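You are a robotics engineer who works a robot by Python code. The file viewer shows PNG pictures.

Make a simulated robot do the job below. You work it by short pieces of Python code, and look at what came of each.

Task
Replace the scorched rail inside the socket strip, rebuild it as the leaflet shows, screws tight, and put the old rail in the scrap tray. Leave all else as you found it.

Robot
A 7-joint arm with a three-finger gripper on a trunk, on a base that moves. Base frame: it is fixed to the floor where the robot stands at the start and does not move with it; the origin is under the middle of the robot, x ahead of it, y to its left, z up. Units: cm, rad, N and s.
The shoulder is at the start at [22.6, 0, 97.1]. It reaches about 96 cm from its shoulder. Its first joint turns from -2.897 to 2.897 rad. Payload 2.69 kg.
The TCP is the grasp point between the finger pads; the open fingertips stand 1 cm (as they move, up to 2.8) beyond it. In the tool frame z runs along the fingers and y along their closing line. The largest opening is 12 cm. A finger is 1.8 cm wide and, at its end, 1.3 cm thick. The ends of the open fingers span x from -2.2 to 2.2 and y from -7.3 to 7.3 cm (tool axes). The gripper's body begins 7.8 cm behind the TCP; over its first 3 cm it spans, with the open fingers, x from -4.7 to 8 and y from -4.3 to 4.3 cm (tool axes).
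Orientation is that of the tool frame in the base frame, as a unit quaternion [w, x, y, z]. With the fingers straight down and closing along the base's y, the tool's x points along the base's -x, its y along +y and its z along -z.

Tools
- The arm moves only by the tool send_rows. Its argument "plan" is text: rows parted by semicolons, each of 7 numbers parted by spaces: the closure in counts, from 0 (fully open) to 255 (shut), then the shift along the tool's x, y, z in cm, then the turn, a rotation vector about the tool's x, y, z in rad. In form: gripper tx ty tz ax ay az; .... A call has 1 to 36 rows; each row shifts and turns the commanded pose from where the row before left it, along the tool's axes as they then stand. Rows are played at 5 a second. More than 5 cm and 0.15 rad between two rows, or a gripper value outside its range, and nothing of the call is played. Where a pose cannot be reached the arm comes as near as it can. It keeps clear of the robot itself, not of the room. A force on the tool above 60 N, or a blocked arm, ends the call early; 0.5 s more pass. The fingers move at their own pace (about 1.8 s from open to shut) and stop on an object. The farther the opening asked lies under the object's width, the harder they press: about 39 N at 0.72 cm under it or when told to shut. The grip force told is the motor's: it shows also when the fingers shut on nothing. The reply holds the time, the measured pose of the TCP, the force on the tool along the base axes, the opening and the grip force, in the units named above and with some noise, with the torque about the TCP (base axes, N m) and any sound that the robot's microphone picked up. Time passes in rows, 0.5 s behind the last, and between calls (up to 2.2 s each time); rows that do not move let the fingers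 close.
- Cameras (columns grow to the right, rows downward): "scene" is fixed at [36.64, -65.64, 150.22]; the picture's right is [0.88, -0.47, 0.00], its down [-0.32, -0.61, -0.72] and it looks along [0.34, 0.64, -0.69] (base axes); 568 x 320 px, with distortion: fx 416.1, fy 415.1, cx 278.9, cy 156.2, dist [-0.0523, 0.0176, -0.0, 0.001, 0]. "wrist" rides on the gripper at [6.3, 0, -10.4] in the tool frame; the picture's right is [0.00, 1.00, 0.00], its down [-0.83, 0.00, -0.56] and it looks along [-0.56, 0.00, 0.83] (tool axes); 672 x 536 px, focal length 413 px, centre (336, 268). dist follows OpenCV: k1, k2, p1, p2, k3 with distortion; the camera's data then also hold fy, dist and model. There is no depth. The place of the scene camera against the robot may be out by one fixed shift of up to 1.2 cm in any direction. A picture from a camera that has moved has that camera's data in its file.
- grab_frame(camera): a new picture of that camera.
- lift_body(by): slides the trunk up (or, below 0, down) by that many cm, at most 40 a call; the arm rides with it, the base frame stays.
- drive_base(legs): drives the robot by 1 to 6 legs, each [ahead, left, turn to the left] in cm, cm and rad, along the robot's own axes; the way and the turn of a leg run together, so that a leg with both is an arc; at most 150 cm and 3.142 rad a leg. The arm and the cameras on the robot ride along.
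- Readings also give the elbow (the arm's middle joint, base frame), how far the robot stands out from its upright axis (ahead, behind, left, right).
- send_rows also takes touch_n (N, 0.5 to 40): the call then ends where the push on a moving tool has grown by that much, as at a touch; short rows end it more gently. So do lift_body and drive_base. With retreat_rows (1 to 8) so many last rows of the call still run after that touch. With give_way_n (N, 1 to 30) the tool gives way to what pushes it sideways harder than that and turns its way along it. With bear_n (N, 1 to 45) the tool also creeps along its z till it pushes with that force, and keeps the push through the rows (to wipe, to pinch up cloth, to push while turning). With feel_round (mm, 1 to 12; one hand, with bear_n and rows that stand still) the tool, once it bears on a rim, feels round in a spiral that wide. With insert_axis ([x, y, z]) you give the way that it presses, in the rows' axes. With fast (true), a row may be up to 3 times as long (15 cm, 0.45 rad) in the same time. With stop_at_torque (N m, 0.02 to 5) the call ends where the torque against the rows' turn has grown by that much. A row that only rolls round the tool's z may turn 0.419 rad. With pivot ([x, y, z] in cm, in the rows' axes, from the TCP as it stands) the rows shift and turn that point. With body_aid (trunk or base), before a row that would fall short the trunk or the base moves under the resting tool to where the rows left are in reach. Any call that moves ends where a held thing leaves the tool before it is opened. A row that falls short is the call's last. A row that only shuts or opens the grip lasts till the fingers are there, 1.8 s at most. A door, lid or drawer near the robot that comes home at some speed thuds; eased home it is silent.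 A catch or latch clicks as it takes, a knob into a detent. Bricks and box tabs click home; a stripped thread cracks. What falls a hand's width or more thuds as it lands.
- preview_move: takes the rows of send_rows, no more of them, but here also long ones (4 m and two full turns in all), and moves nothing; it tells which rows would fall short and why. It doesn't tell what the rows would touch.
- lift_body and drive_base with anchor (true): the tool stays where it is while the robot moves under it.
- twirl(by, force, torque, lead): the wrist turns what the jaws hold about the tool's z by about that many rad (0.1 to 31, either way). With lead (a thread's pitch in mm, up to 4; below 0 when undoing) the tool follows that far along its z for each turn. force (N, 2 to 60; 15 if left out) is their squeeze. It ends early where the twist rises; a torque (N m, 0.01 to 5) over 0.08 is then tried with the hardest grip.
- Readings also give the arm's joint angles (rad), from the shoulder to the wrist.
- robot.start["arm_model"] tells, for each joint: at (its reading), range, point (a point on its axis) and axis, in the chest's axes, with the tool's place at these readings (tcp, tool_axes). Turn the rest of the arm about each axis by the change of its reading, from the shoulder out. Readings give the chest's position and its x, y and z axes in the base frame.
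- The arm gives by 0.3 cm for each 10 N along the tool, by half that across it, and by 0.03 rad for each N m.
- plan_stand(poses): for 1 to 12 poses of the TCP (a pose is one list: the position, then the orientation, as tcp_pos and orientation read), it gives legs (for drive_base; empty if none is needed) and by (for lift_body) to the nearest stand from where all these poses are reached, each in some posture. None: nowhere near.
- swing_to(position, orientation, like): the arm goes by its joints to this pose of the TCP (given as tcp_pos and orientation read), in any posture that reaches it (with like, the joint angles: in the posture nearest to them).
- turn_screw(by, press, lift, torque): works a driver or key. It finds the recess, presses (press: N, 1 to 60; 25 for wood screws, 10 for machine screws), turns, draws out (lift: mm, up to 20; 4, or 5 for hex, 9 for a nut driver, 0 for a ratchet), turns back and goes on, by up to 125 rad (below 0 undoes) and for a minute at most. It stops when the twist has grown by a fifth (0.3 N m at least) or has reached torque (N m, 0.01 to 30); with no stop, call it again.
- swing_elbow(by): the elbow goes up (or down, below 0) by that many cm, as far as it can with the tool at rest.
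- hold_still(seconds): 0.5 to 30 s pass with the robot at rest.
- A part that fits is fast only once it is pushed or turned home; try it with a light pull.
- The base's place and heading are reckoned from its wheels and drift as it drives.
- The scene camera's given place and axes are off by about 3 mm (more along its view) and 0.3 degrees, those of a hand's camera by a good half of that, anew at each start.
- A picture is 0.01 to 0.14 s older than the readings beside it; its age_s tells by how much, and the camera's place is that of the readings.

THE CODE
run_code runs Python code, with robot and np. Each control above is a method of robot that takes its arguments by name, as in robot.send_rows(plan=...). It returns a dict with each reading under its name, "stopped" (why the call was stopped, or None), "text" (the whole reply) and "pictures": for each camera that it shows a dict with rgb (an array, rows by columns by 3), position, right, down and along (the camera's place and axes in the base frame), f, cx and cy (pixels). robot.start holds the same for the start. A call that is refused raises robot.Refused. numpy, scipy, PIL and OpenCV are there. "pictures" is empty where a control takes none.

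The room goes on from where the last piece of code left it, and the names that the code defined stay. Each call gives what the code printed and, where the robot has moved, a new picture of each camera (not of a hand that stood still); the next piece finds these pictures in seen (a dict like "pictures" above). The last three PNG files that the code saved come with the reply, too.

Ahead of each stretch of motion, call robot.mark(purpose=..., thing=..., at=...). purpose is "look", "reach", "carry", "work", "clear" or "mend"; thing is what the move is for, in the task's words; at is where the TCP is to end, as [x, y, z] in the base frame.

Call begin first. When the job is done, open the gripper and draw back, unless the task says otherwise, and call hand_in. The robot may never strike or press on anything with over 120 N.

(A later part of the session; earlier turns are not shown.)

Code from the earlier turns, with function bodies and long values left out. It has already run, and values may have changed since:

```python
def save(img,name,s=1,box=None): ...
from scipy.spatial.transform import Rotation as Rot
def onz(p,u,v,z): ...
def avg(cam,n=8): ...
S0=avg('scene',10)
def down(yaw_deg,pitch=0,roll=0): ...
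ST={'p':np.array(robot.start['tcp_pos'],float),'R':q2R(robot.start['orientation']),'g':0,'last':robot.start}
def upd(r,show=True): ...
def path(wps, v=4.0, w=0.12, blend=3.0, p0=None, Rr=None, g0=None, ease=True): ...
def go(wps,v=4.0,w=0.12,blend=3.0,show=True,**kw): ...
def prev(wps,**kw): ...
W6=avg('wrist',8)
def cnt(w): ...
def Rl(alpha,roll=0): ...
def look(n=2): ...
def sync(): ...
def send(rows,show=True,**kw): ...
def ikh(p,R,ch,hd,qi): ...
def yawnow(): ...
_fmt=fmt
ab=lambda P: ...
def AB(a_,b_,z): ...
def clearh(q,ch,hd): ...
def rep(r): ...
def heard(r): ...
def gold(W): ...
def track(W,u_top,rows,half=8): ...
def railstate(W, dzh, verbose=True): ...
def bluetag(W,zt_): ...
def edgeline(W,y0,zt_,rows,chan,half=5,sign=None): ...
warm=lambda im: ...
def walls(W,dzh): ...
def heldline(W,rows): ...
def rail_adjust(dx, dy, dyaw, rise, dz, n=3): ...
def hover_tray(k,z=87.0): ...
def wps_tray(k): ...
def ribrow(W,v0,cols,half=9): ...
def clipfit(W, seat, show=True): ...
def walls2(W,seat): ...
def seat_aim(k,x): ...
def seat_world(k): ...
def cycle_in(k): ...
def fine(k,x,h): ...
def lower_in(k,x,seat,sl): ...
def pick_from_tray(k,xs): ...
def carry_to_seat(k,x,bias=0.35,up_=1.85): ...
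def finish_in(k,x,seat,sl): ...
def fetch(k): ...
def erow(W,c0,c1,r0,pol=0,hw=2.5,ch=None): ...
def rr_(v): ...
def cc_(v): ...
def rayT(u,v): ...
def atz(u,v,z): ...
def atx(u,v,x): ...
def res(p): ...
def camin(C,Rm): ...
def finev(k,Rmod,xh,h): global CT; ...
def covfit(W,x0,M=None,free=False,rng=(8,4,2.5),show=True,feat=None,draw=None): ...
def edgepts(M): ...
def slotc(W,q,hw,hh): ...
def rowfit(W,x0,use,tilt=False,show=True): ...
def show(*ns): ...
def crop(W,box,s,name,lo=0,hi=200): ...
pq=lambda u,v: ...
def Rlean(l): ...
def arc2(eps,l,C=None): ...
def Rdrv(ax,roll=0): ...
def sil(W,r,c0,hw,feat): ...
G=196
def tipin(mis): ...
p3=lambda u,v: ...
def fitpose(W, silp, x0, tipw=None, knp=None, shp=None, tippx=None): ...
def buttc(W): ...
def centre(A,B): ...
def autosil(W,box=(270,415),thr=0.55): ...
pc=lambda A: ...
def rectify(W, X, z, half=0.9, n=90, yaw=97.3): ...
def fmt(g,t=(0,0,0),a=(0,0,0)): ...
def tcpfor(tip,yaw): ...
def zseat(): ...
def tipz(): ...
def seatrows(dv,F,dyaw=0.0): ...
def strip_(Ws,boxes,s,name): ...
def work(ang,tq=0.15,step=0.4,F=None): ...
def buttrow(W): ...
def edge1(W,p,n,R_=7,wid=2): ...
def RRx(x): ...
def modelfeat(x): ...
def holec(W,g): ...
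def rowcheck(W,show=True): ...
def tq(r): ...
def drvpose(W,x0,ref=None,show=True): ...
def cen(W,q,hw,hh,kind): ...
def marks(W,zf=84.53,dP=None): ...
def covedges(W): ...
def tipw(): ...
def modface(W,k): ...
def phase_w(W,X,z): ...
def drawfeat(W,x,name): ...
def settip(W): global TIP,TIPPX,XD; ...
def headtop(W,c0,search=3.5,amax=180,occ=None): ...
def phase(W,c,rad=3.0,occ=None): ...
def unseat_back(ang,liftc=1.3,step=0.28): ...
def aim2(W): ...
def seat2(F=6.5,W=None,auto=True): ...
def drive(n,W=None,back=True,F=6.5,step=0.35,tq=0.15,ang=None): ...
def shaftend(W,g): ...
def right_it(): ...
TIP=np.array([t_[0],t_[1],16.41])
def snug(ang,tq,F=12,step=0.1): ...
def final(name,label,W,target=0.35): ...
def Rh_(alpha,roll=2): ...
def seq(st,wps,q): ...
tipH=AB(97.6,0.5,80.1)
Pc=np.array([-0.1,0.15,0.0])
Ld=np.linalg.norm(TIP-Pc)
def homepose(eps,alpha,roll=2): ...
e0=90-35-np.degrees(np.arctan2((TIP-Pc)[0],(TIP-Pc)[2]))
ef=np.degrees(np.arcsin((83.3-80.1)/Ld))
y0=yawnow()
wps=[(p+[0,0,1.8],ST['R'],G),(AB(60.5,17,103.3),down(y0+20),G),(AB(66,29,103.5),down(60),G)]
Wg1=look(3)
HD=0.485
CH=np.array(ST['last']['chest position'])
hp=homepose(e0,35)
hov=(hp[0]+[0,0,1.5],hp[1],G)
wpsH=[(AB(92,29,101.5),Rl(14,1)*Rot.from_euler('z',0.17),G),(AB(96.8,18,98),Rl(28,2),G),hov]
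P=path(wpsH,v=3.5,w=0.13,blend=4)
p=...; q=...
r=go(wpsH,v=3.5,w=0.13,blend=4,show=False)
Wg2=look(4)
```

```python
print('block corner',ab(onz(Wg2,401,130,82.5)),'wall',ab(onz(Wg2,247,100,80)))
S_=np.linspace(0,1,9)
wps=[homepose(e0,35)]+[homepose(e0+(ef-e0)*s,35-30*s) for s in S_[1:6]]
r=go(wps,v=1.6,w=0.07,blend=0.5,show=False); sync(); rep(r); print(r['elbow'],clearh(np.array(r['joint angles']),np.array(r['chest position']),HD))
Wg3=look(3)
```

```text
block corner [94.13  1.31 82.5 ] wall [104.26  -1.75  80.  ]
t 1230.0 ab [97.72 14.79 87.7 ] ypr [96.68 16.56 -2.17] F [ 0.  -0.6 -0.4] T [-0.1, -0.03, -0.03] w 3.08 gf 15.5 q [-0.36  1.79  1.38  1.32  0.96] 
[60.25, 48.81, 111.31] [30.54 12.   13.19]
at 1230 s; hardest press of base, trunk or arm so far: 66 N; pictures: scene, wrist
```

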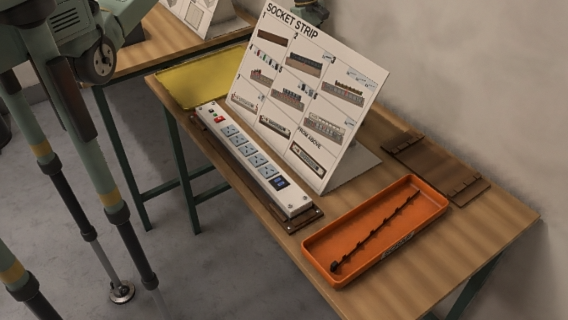

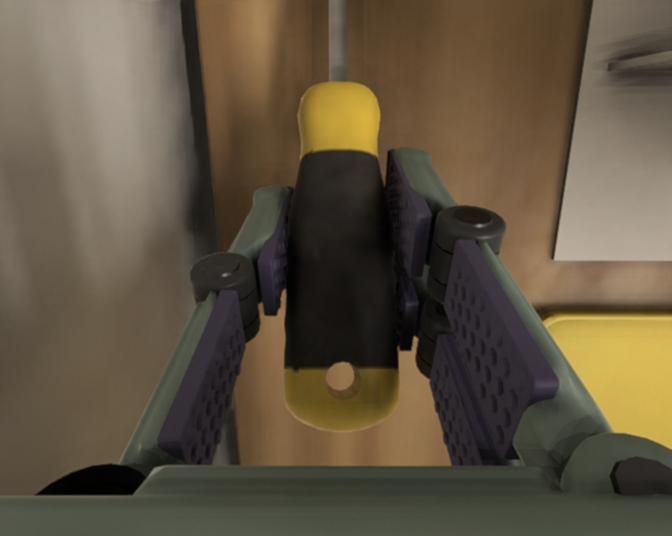

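```python
wps=[homepose(e0+(ef-e0)*s,35-30*s) for s in S_[6:]]
wps[-1]=(wps[-1][0]-[0,0,0.12],wps[-1][1],G)
r=go(wps,v=1.4,w=0.06,blend=0.5,show=False); sync(); rep(r); print(r['elbow'],clearh(np.array(r['joint angles']),np.array(r['chest position']),HD))
Wg4=look(3)
```

```text
t 1232.0 ab [98.01 16.36 83.25] ypr [97.18  4.83 -1.96] F [0.7 0.7 0. ] T [-0.11, 0.0, 0.01] w 3.08 gf 15.0 q [-0.28  1.82  1.38  1.32  0.9 ] 
[61.76, 46.72, 111.53] [28.75  9.28 12.64]
at 1232 s; hardest press of base, trunk or arm so far: 66 N; pictures: scene, wrist
```

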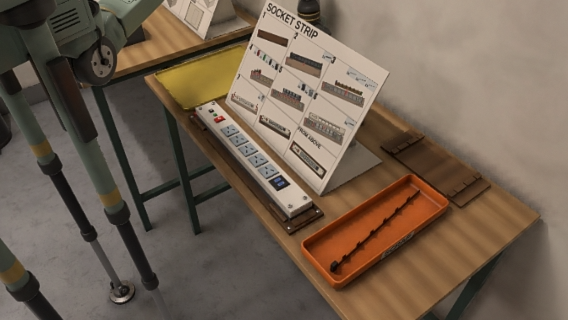

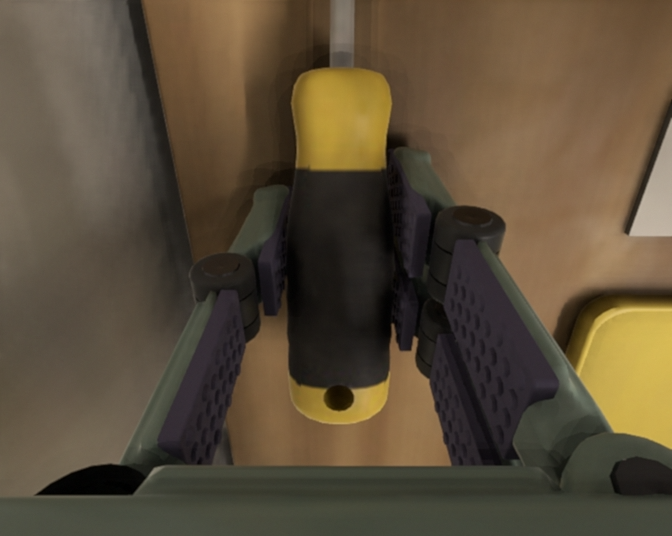

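```python
fmt=_fmt
robot.mark(purpose='clear',thing='screwdriver',at=list(map(float,AB(94,24,98))))
r=send([fmt(cnt(3.3)),fmt(cnt(3.3)),fmt(cnt(3.8))]); ST['g']=cnt(3.8); print(heard(r))
Wg5=look(3)
```

```text
t 1233.0 ab [98.02 16.37 83.31] ypr [97.1   4.48 -2.27] F [ 0.06 -0.09  0.3 ] T [-0.01, -0.05, -0.01] w 3.85 gf 0.0 q [-0.28  1.82  1.39  1.32  0.89] 
[]
at 1233 s; hardest press of base, trunk or arm so far: 66 N; pictures: scene, wrist
```

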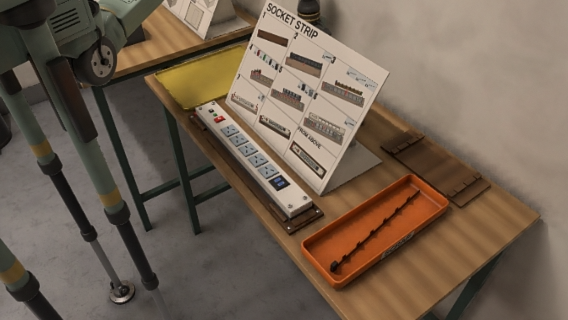

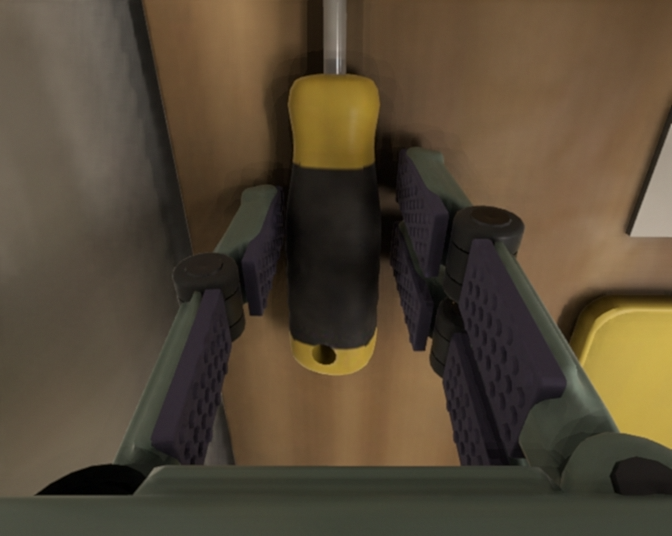

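```python
p=ST['p'].copy()
wps=[(p-ST['R'].apply([0,0,4.5]),ST['R'],cnt(4.8)),(AB(94,22,98),Rl(20,3),cnt(8))]
r=go(wps,v=3.0,w=0.1,blend=2.5,show=False); sync(); rep(r)
Wg6=look(4); save(Wg6['rgb'],'a.png',1.8)
```

```text
t 1234.9 ab [93.92 22.   97.97] ypr [96.2 20.  -2.9] F [ 0.3 -0.2  0.3] T [0.0, -0.02, 0.0] w 7.98 gf 0.2 q [-0.58  1.9   1.44  1.44  1.05]
at 1235 s; hardest press of base, trunk or arm so far: 66 N; pictures: scene, wrist, a.png
```

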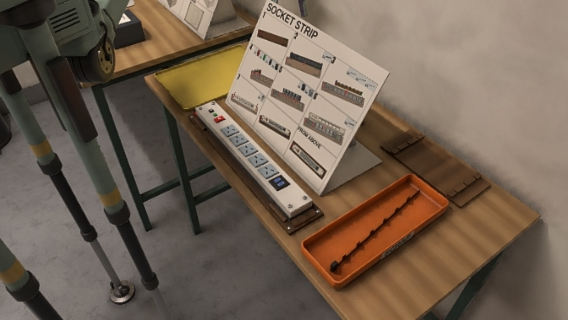

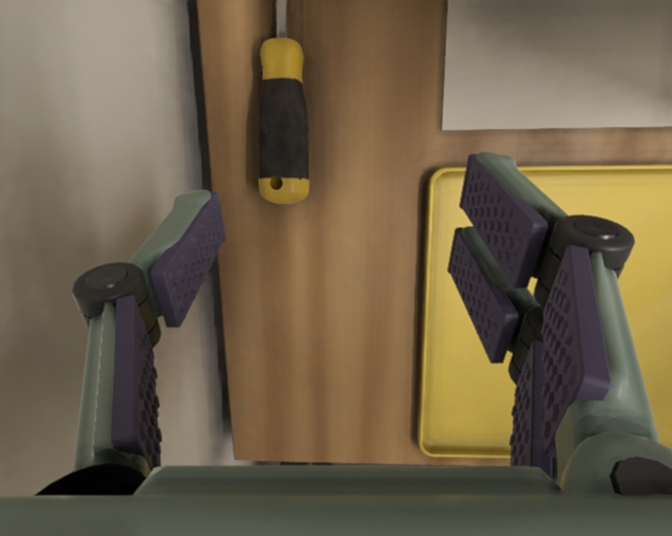

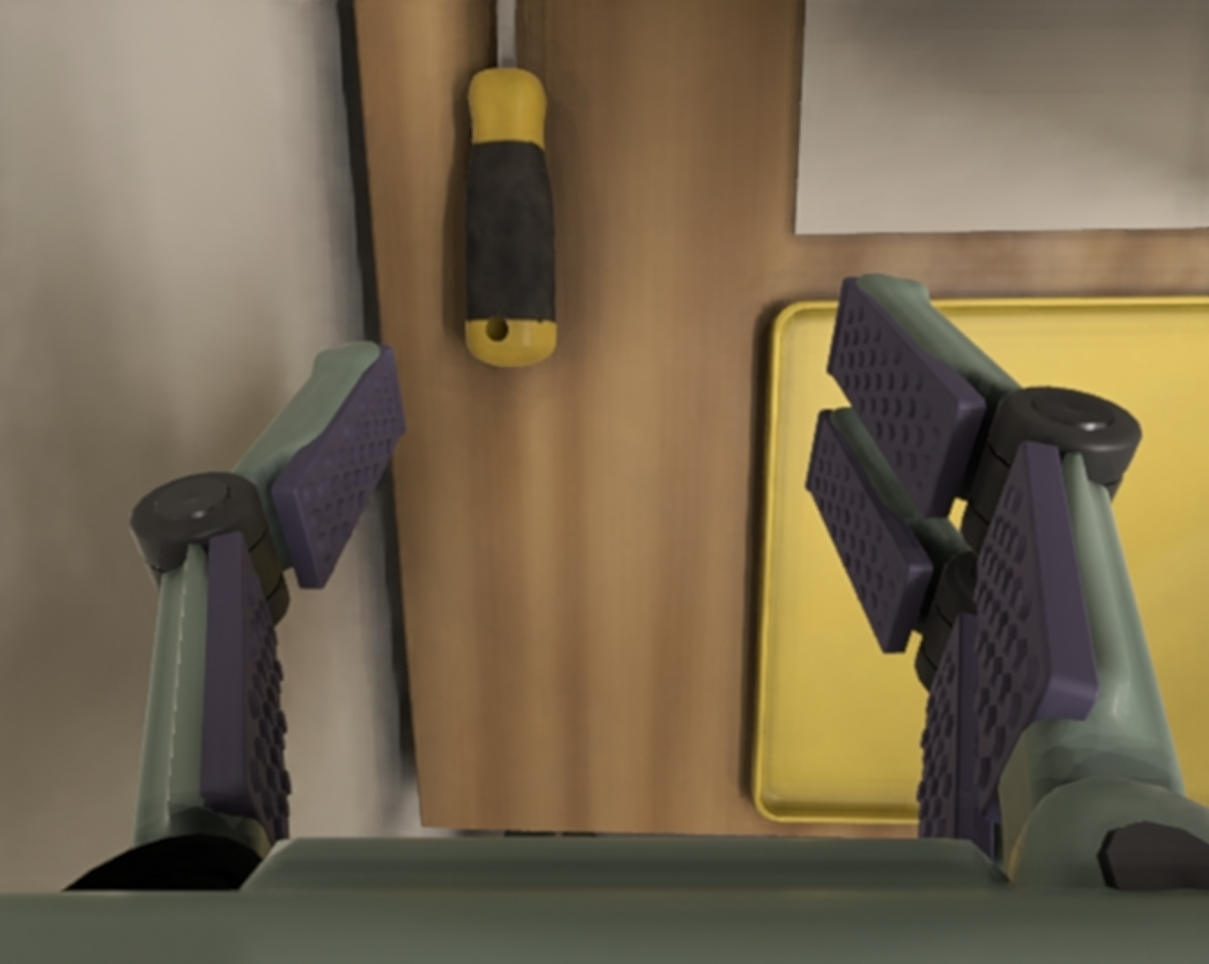

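```python
print('driver butt',ab(onz(Wg6,284,203,81.7)),'shank',ab(onz(Wg6,281,2,81.1)))
robot.mark(purpose='clear',thing='hand away from the work',at=list(map(float,AB(77,34,104))))
r=go([(AB(89,31,101.5),Rl(12,1),cnt(11)),(AB(77,34,104),Rl(4,0),0)],v=3.5,w=0.1,blend=4,show=False); sync(); r=send([fmt(0)]); print(heard(r))
Se=avg('scene',16); We=look(3)
A=np.vstack([S0['rgb'],Se['rgb']]); save(A,'a.png',2.2)
d=np.abs(S0['rgb'].astype(float)*(Se['rgb'].mean()/S0['rgb'].mean())-Se['rgb']).max(2); save(np.dstack([np.clip(d*4,0,255)]*3),'b.png',2.2)
```

```text
driver butt [98.35 21.87 81.7 ] shank [98.27  9.45 81.1 ]
t 1237.4 ab [ 77.06  33.97 104.02] ypr [97.47  4.1  -0.15] F [ 0.14 -0.1   0.19] T [-0.03, -0.01, 0.01] w 11.91 gf 0.0 q [-1.06  1.98  1.86  1.71  1.  ] 
[]
at 1237 s; hardest press of base, trunk or arm so far: 66 N; pictures: scene, wrist, a.png, b.png
```

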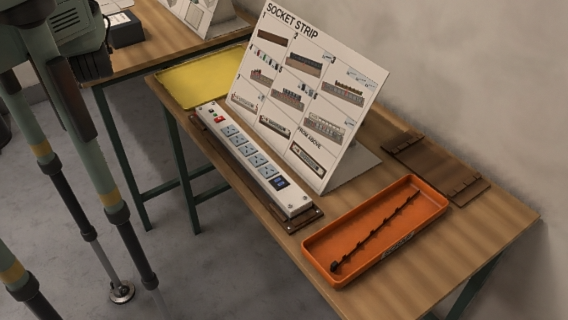

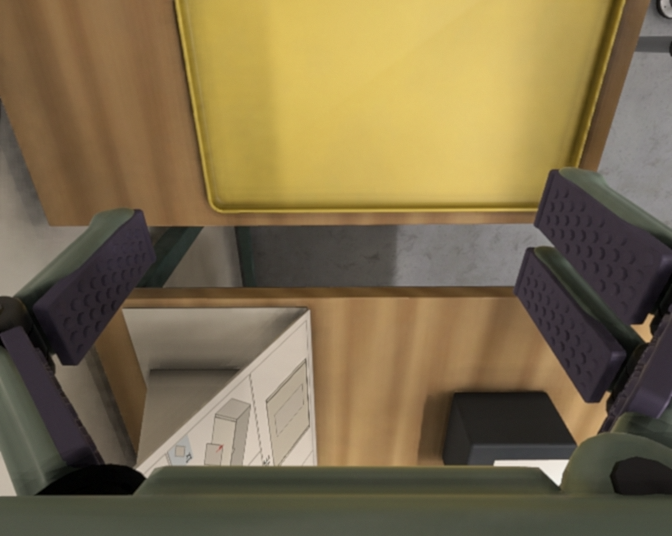

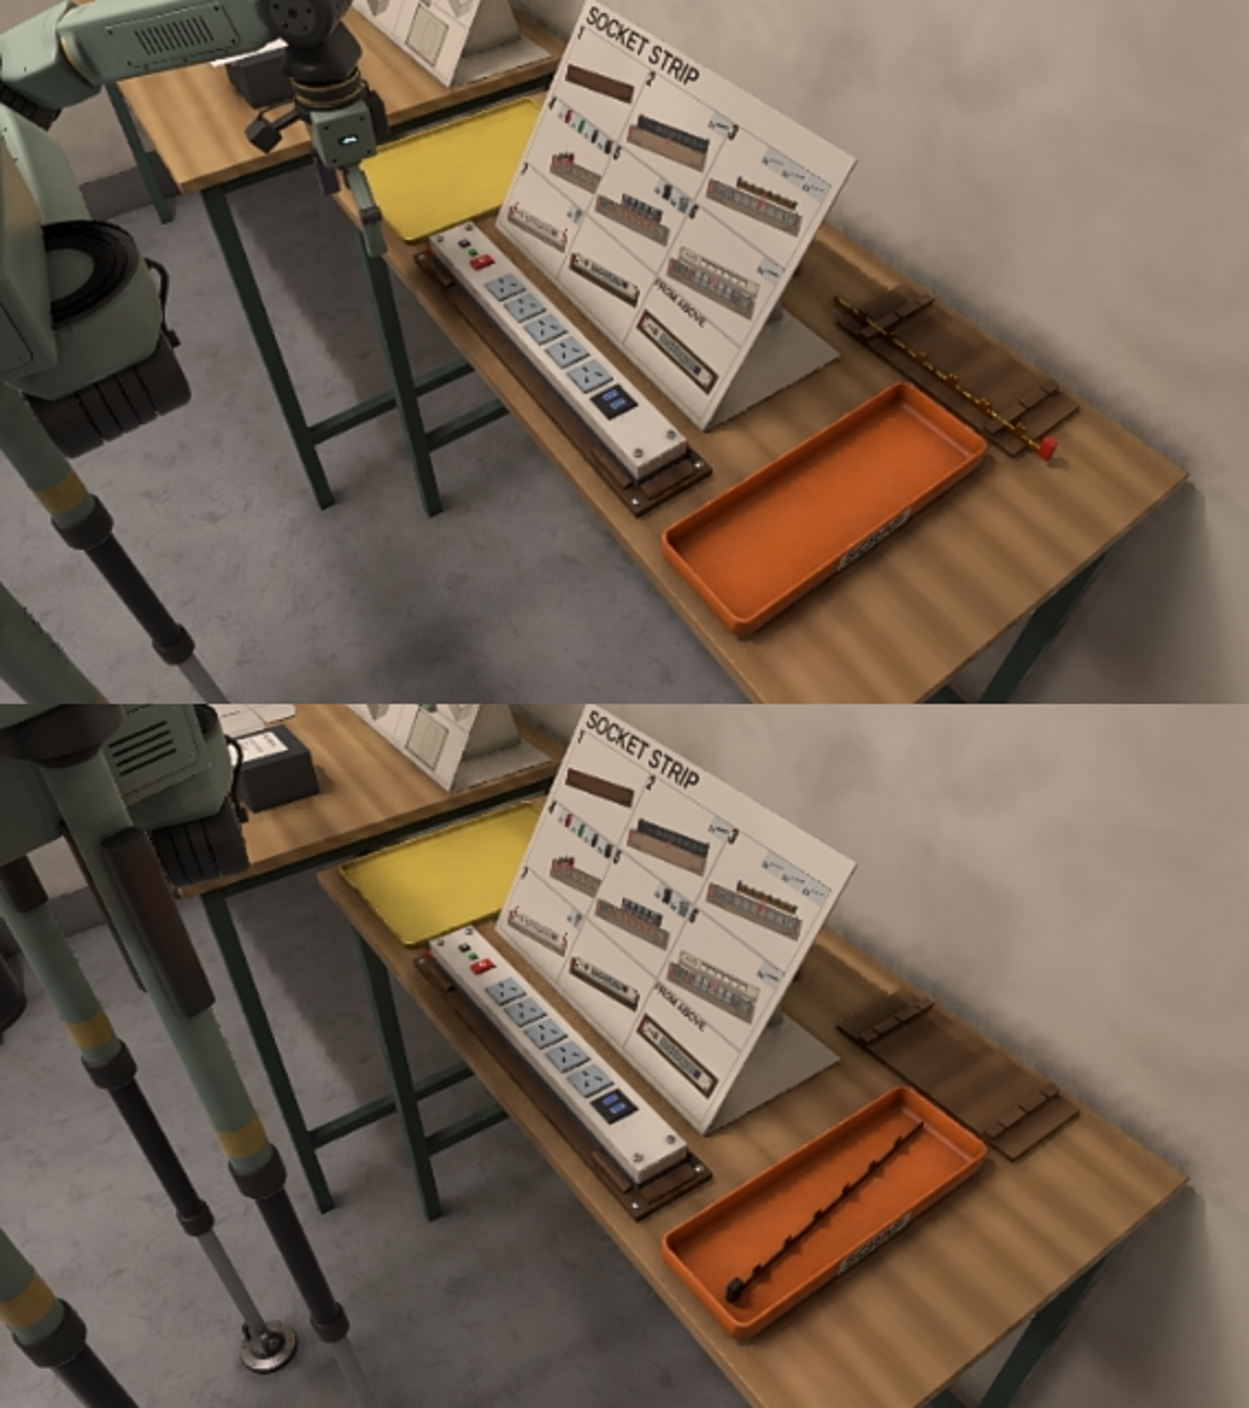

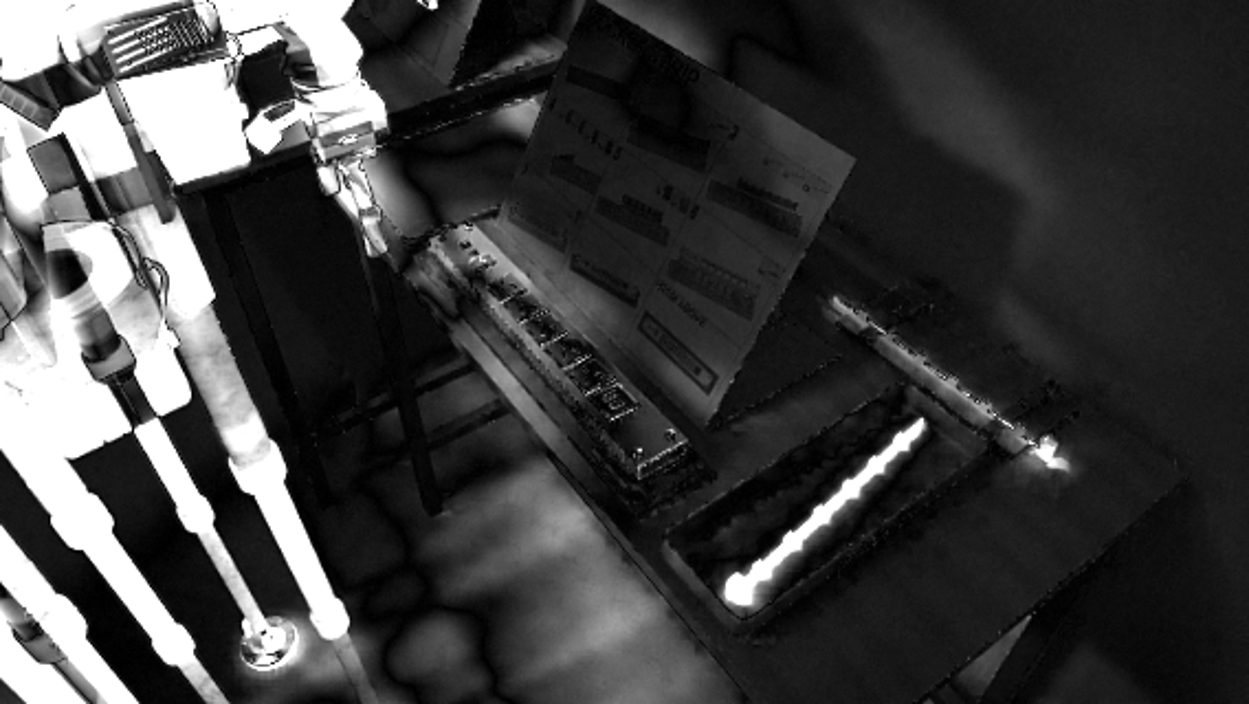

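```python
from PIL import Image
def cr(W,box,s): return np.array(Image.fromarray(np.clip(W['rgb'],0,255).astype(np.uint8)).crop(box).resize(((box[2]-box[0])*s,(box[3]-box[1])*s),Image.BICUBIC))
Image.fromarray(np.vstack([np.hstack([cr(S0,b,11),cr(Se,b,11)]) for b in [(183,93,243,143),(266,175,326,235)]])).save('a.png')
print(ST['last']['text'])
```

```text
time_s: 1237.4
tcp_pos: [71.97, 43.46, 104.07]
orientation: [0.022, 0.75, -0.66, 0.028]
wrist_force: [0.1, -0.2, 0.6]
mean force: [0.14, -0.1, 0.19]
torque: [-0.03, -0.01, 0.01]
gripper_width: 11.91
grip_force: 0.0
joint angles: [-1.058, 1.983, 1.23, 1.861, 1.012, 1.71, 0.997]
elbow: [38.44, 57.34, 119.54]
joints allow a turn about the tool's z of: [2.094, -4.014]
trunk travel left (down, up): [-61.5, -0.2]
robot x, y, heading: [14.53, 14.65, 0.485]
stands out: [72.6, 30.6, 33.9, 30.6]
chest position: [25.55, 20.27, 103.87]
chest axes: [[0.8854, 0.4648, 0.0], [-0.4648, 0.8854, 0.0], [0.0, 0.0, 1.0]]
hardest press of base, trunk or arm so far: 66 N
stops so far: 1
at 1237 s; hardest press of base, trunk or arm so far: 66 N; pictures: a.png
```

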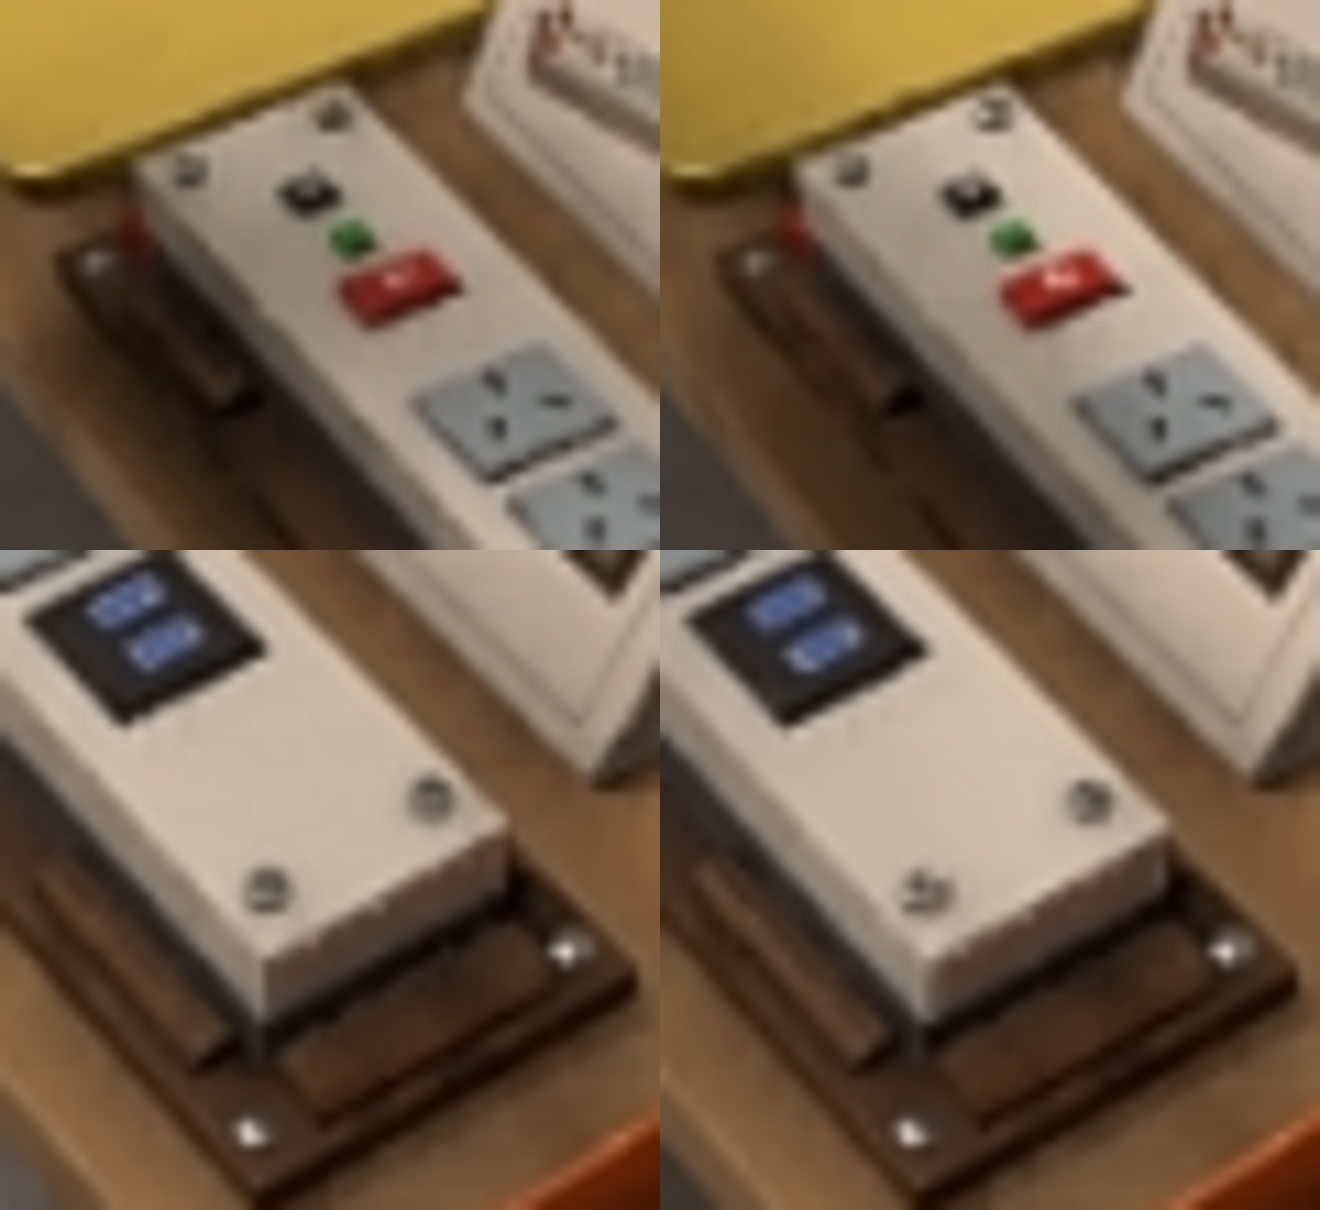

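Request:
hand_in()

```text
Handed in.
```

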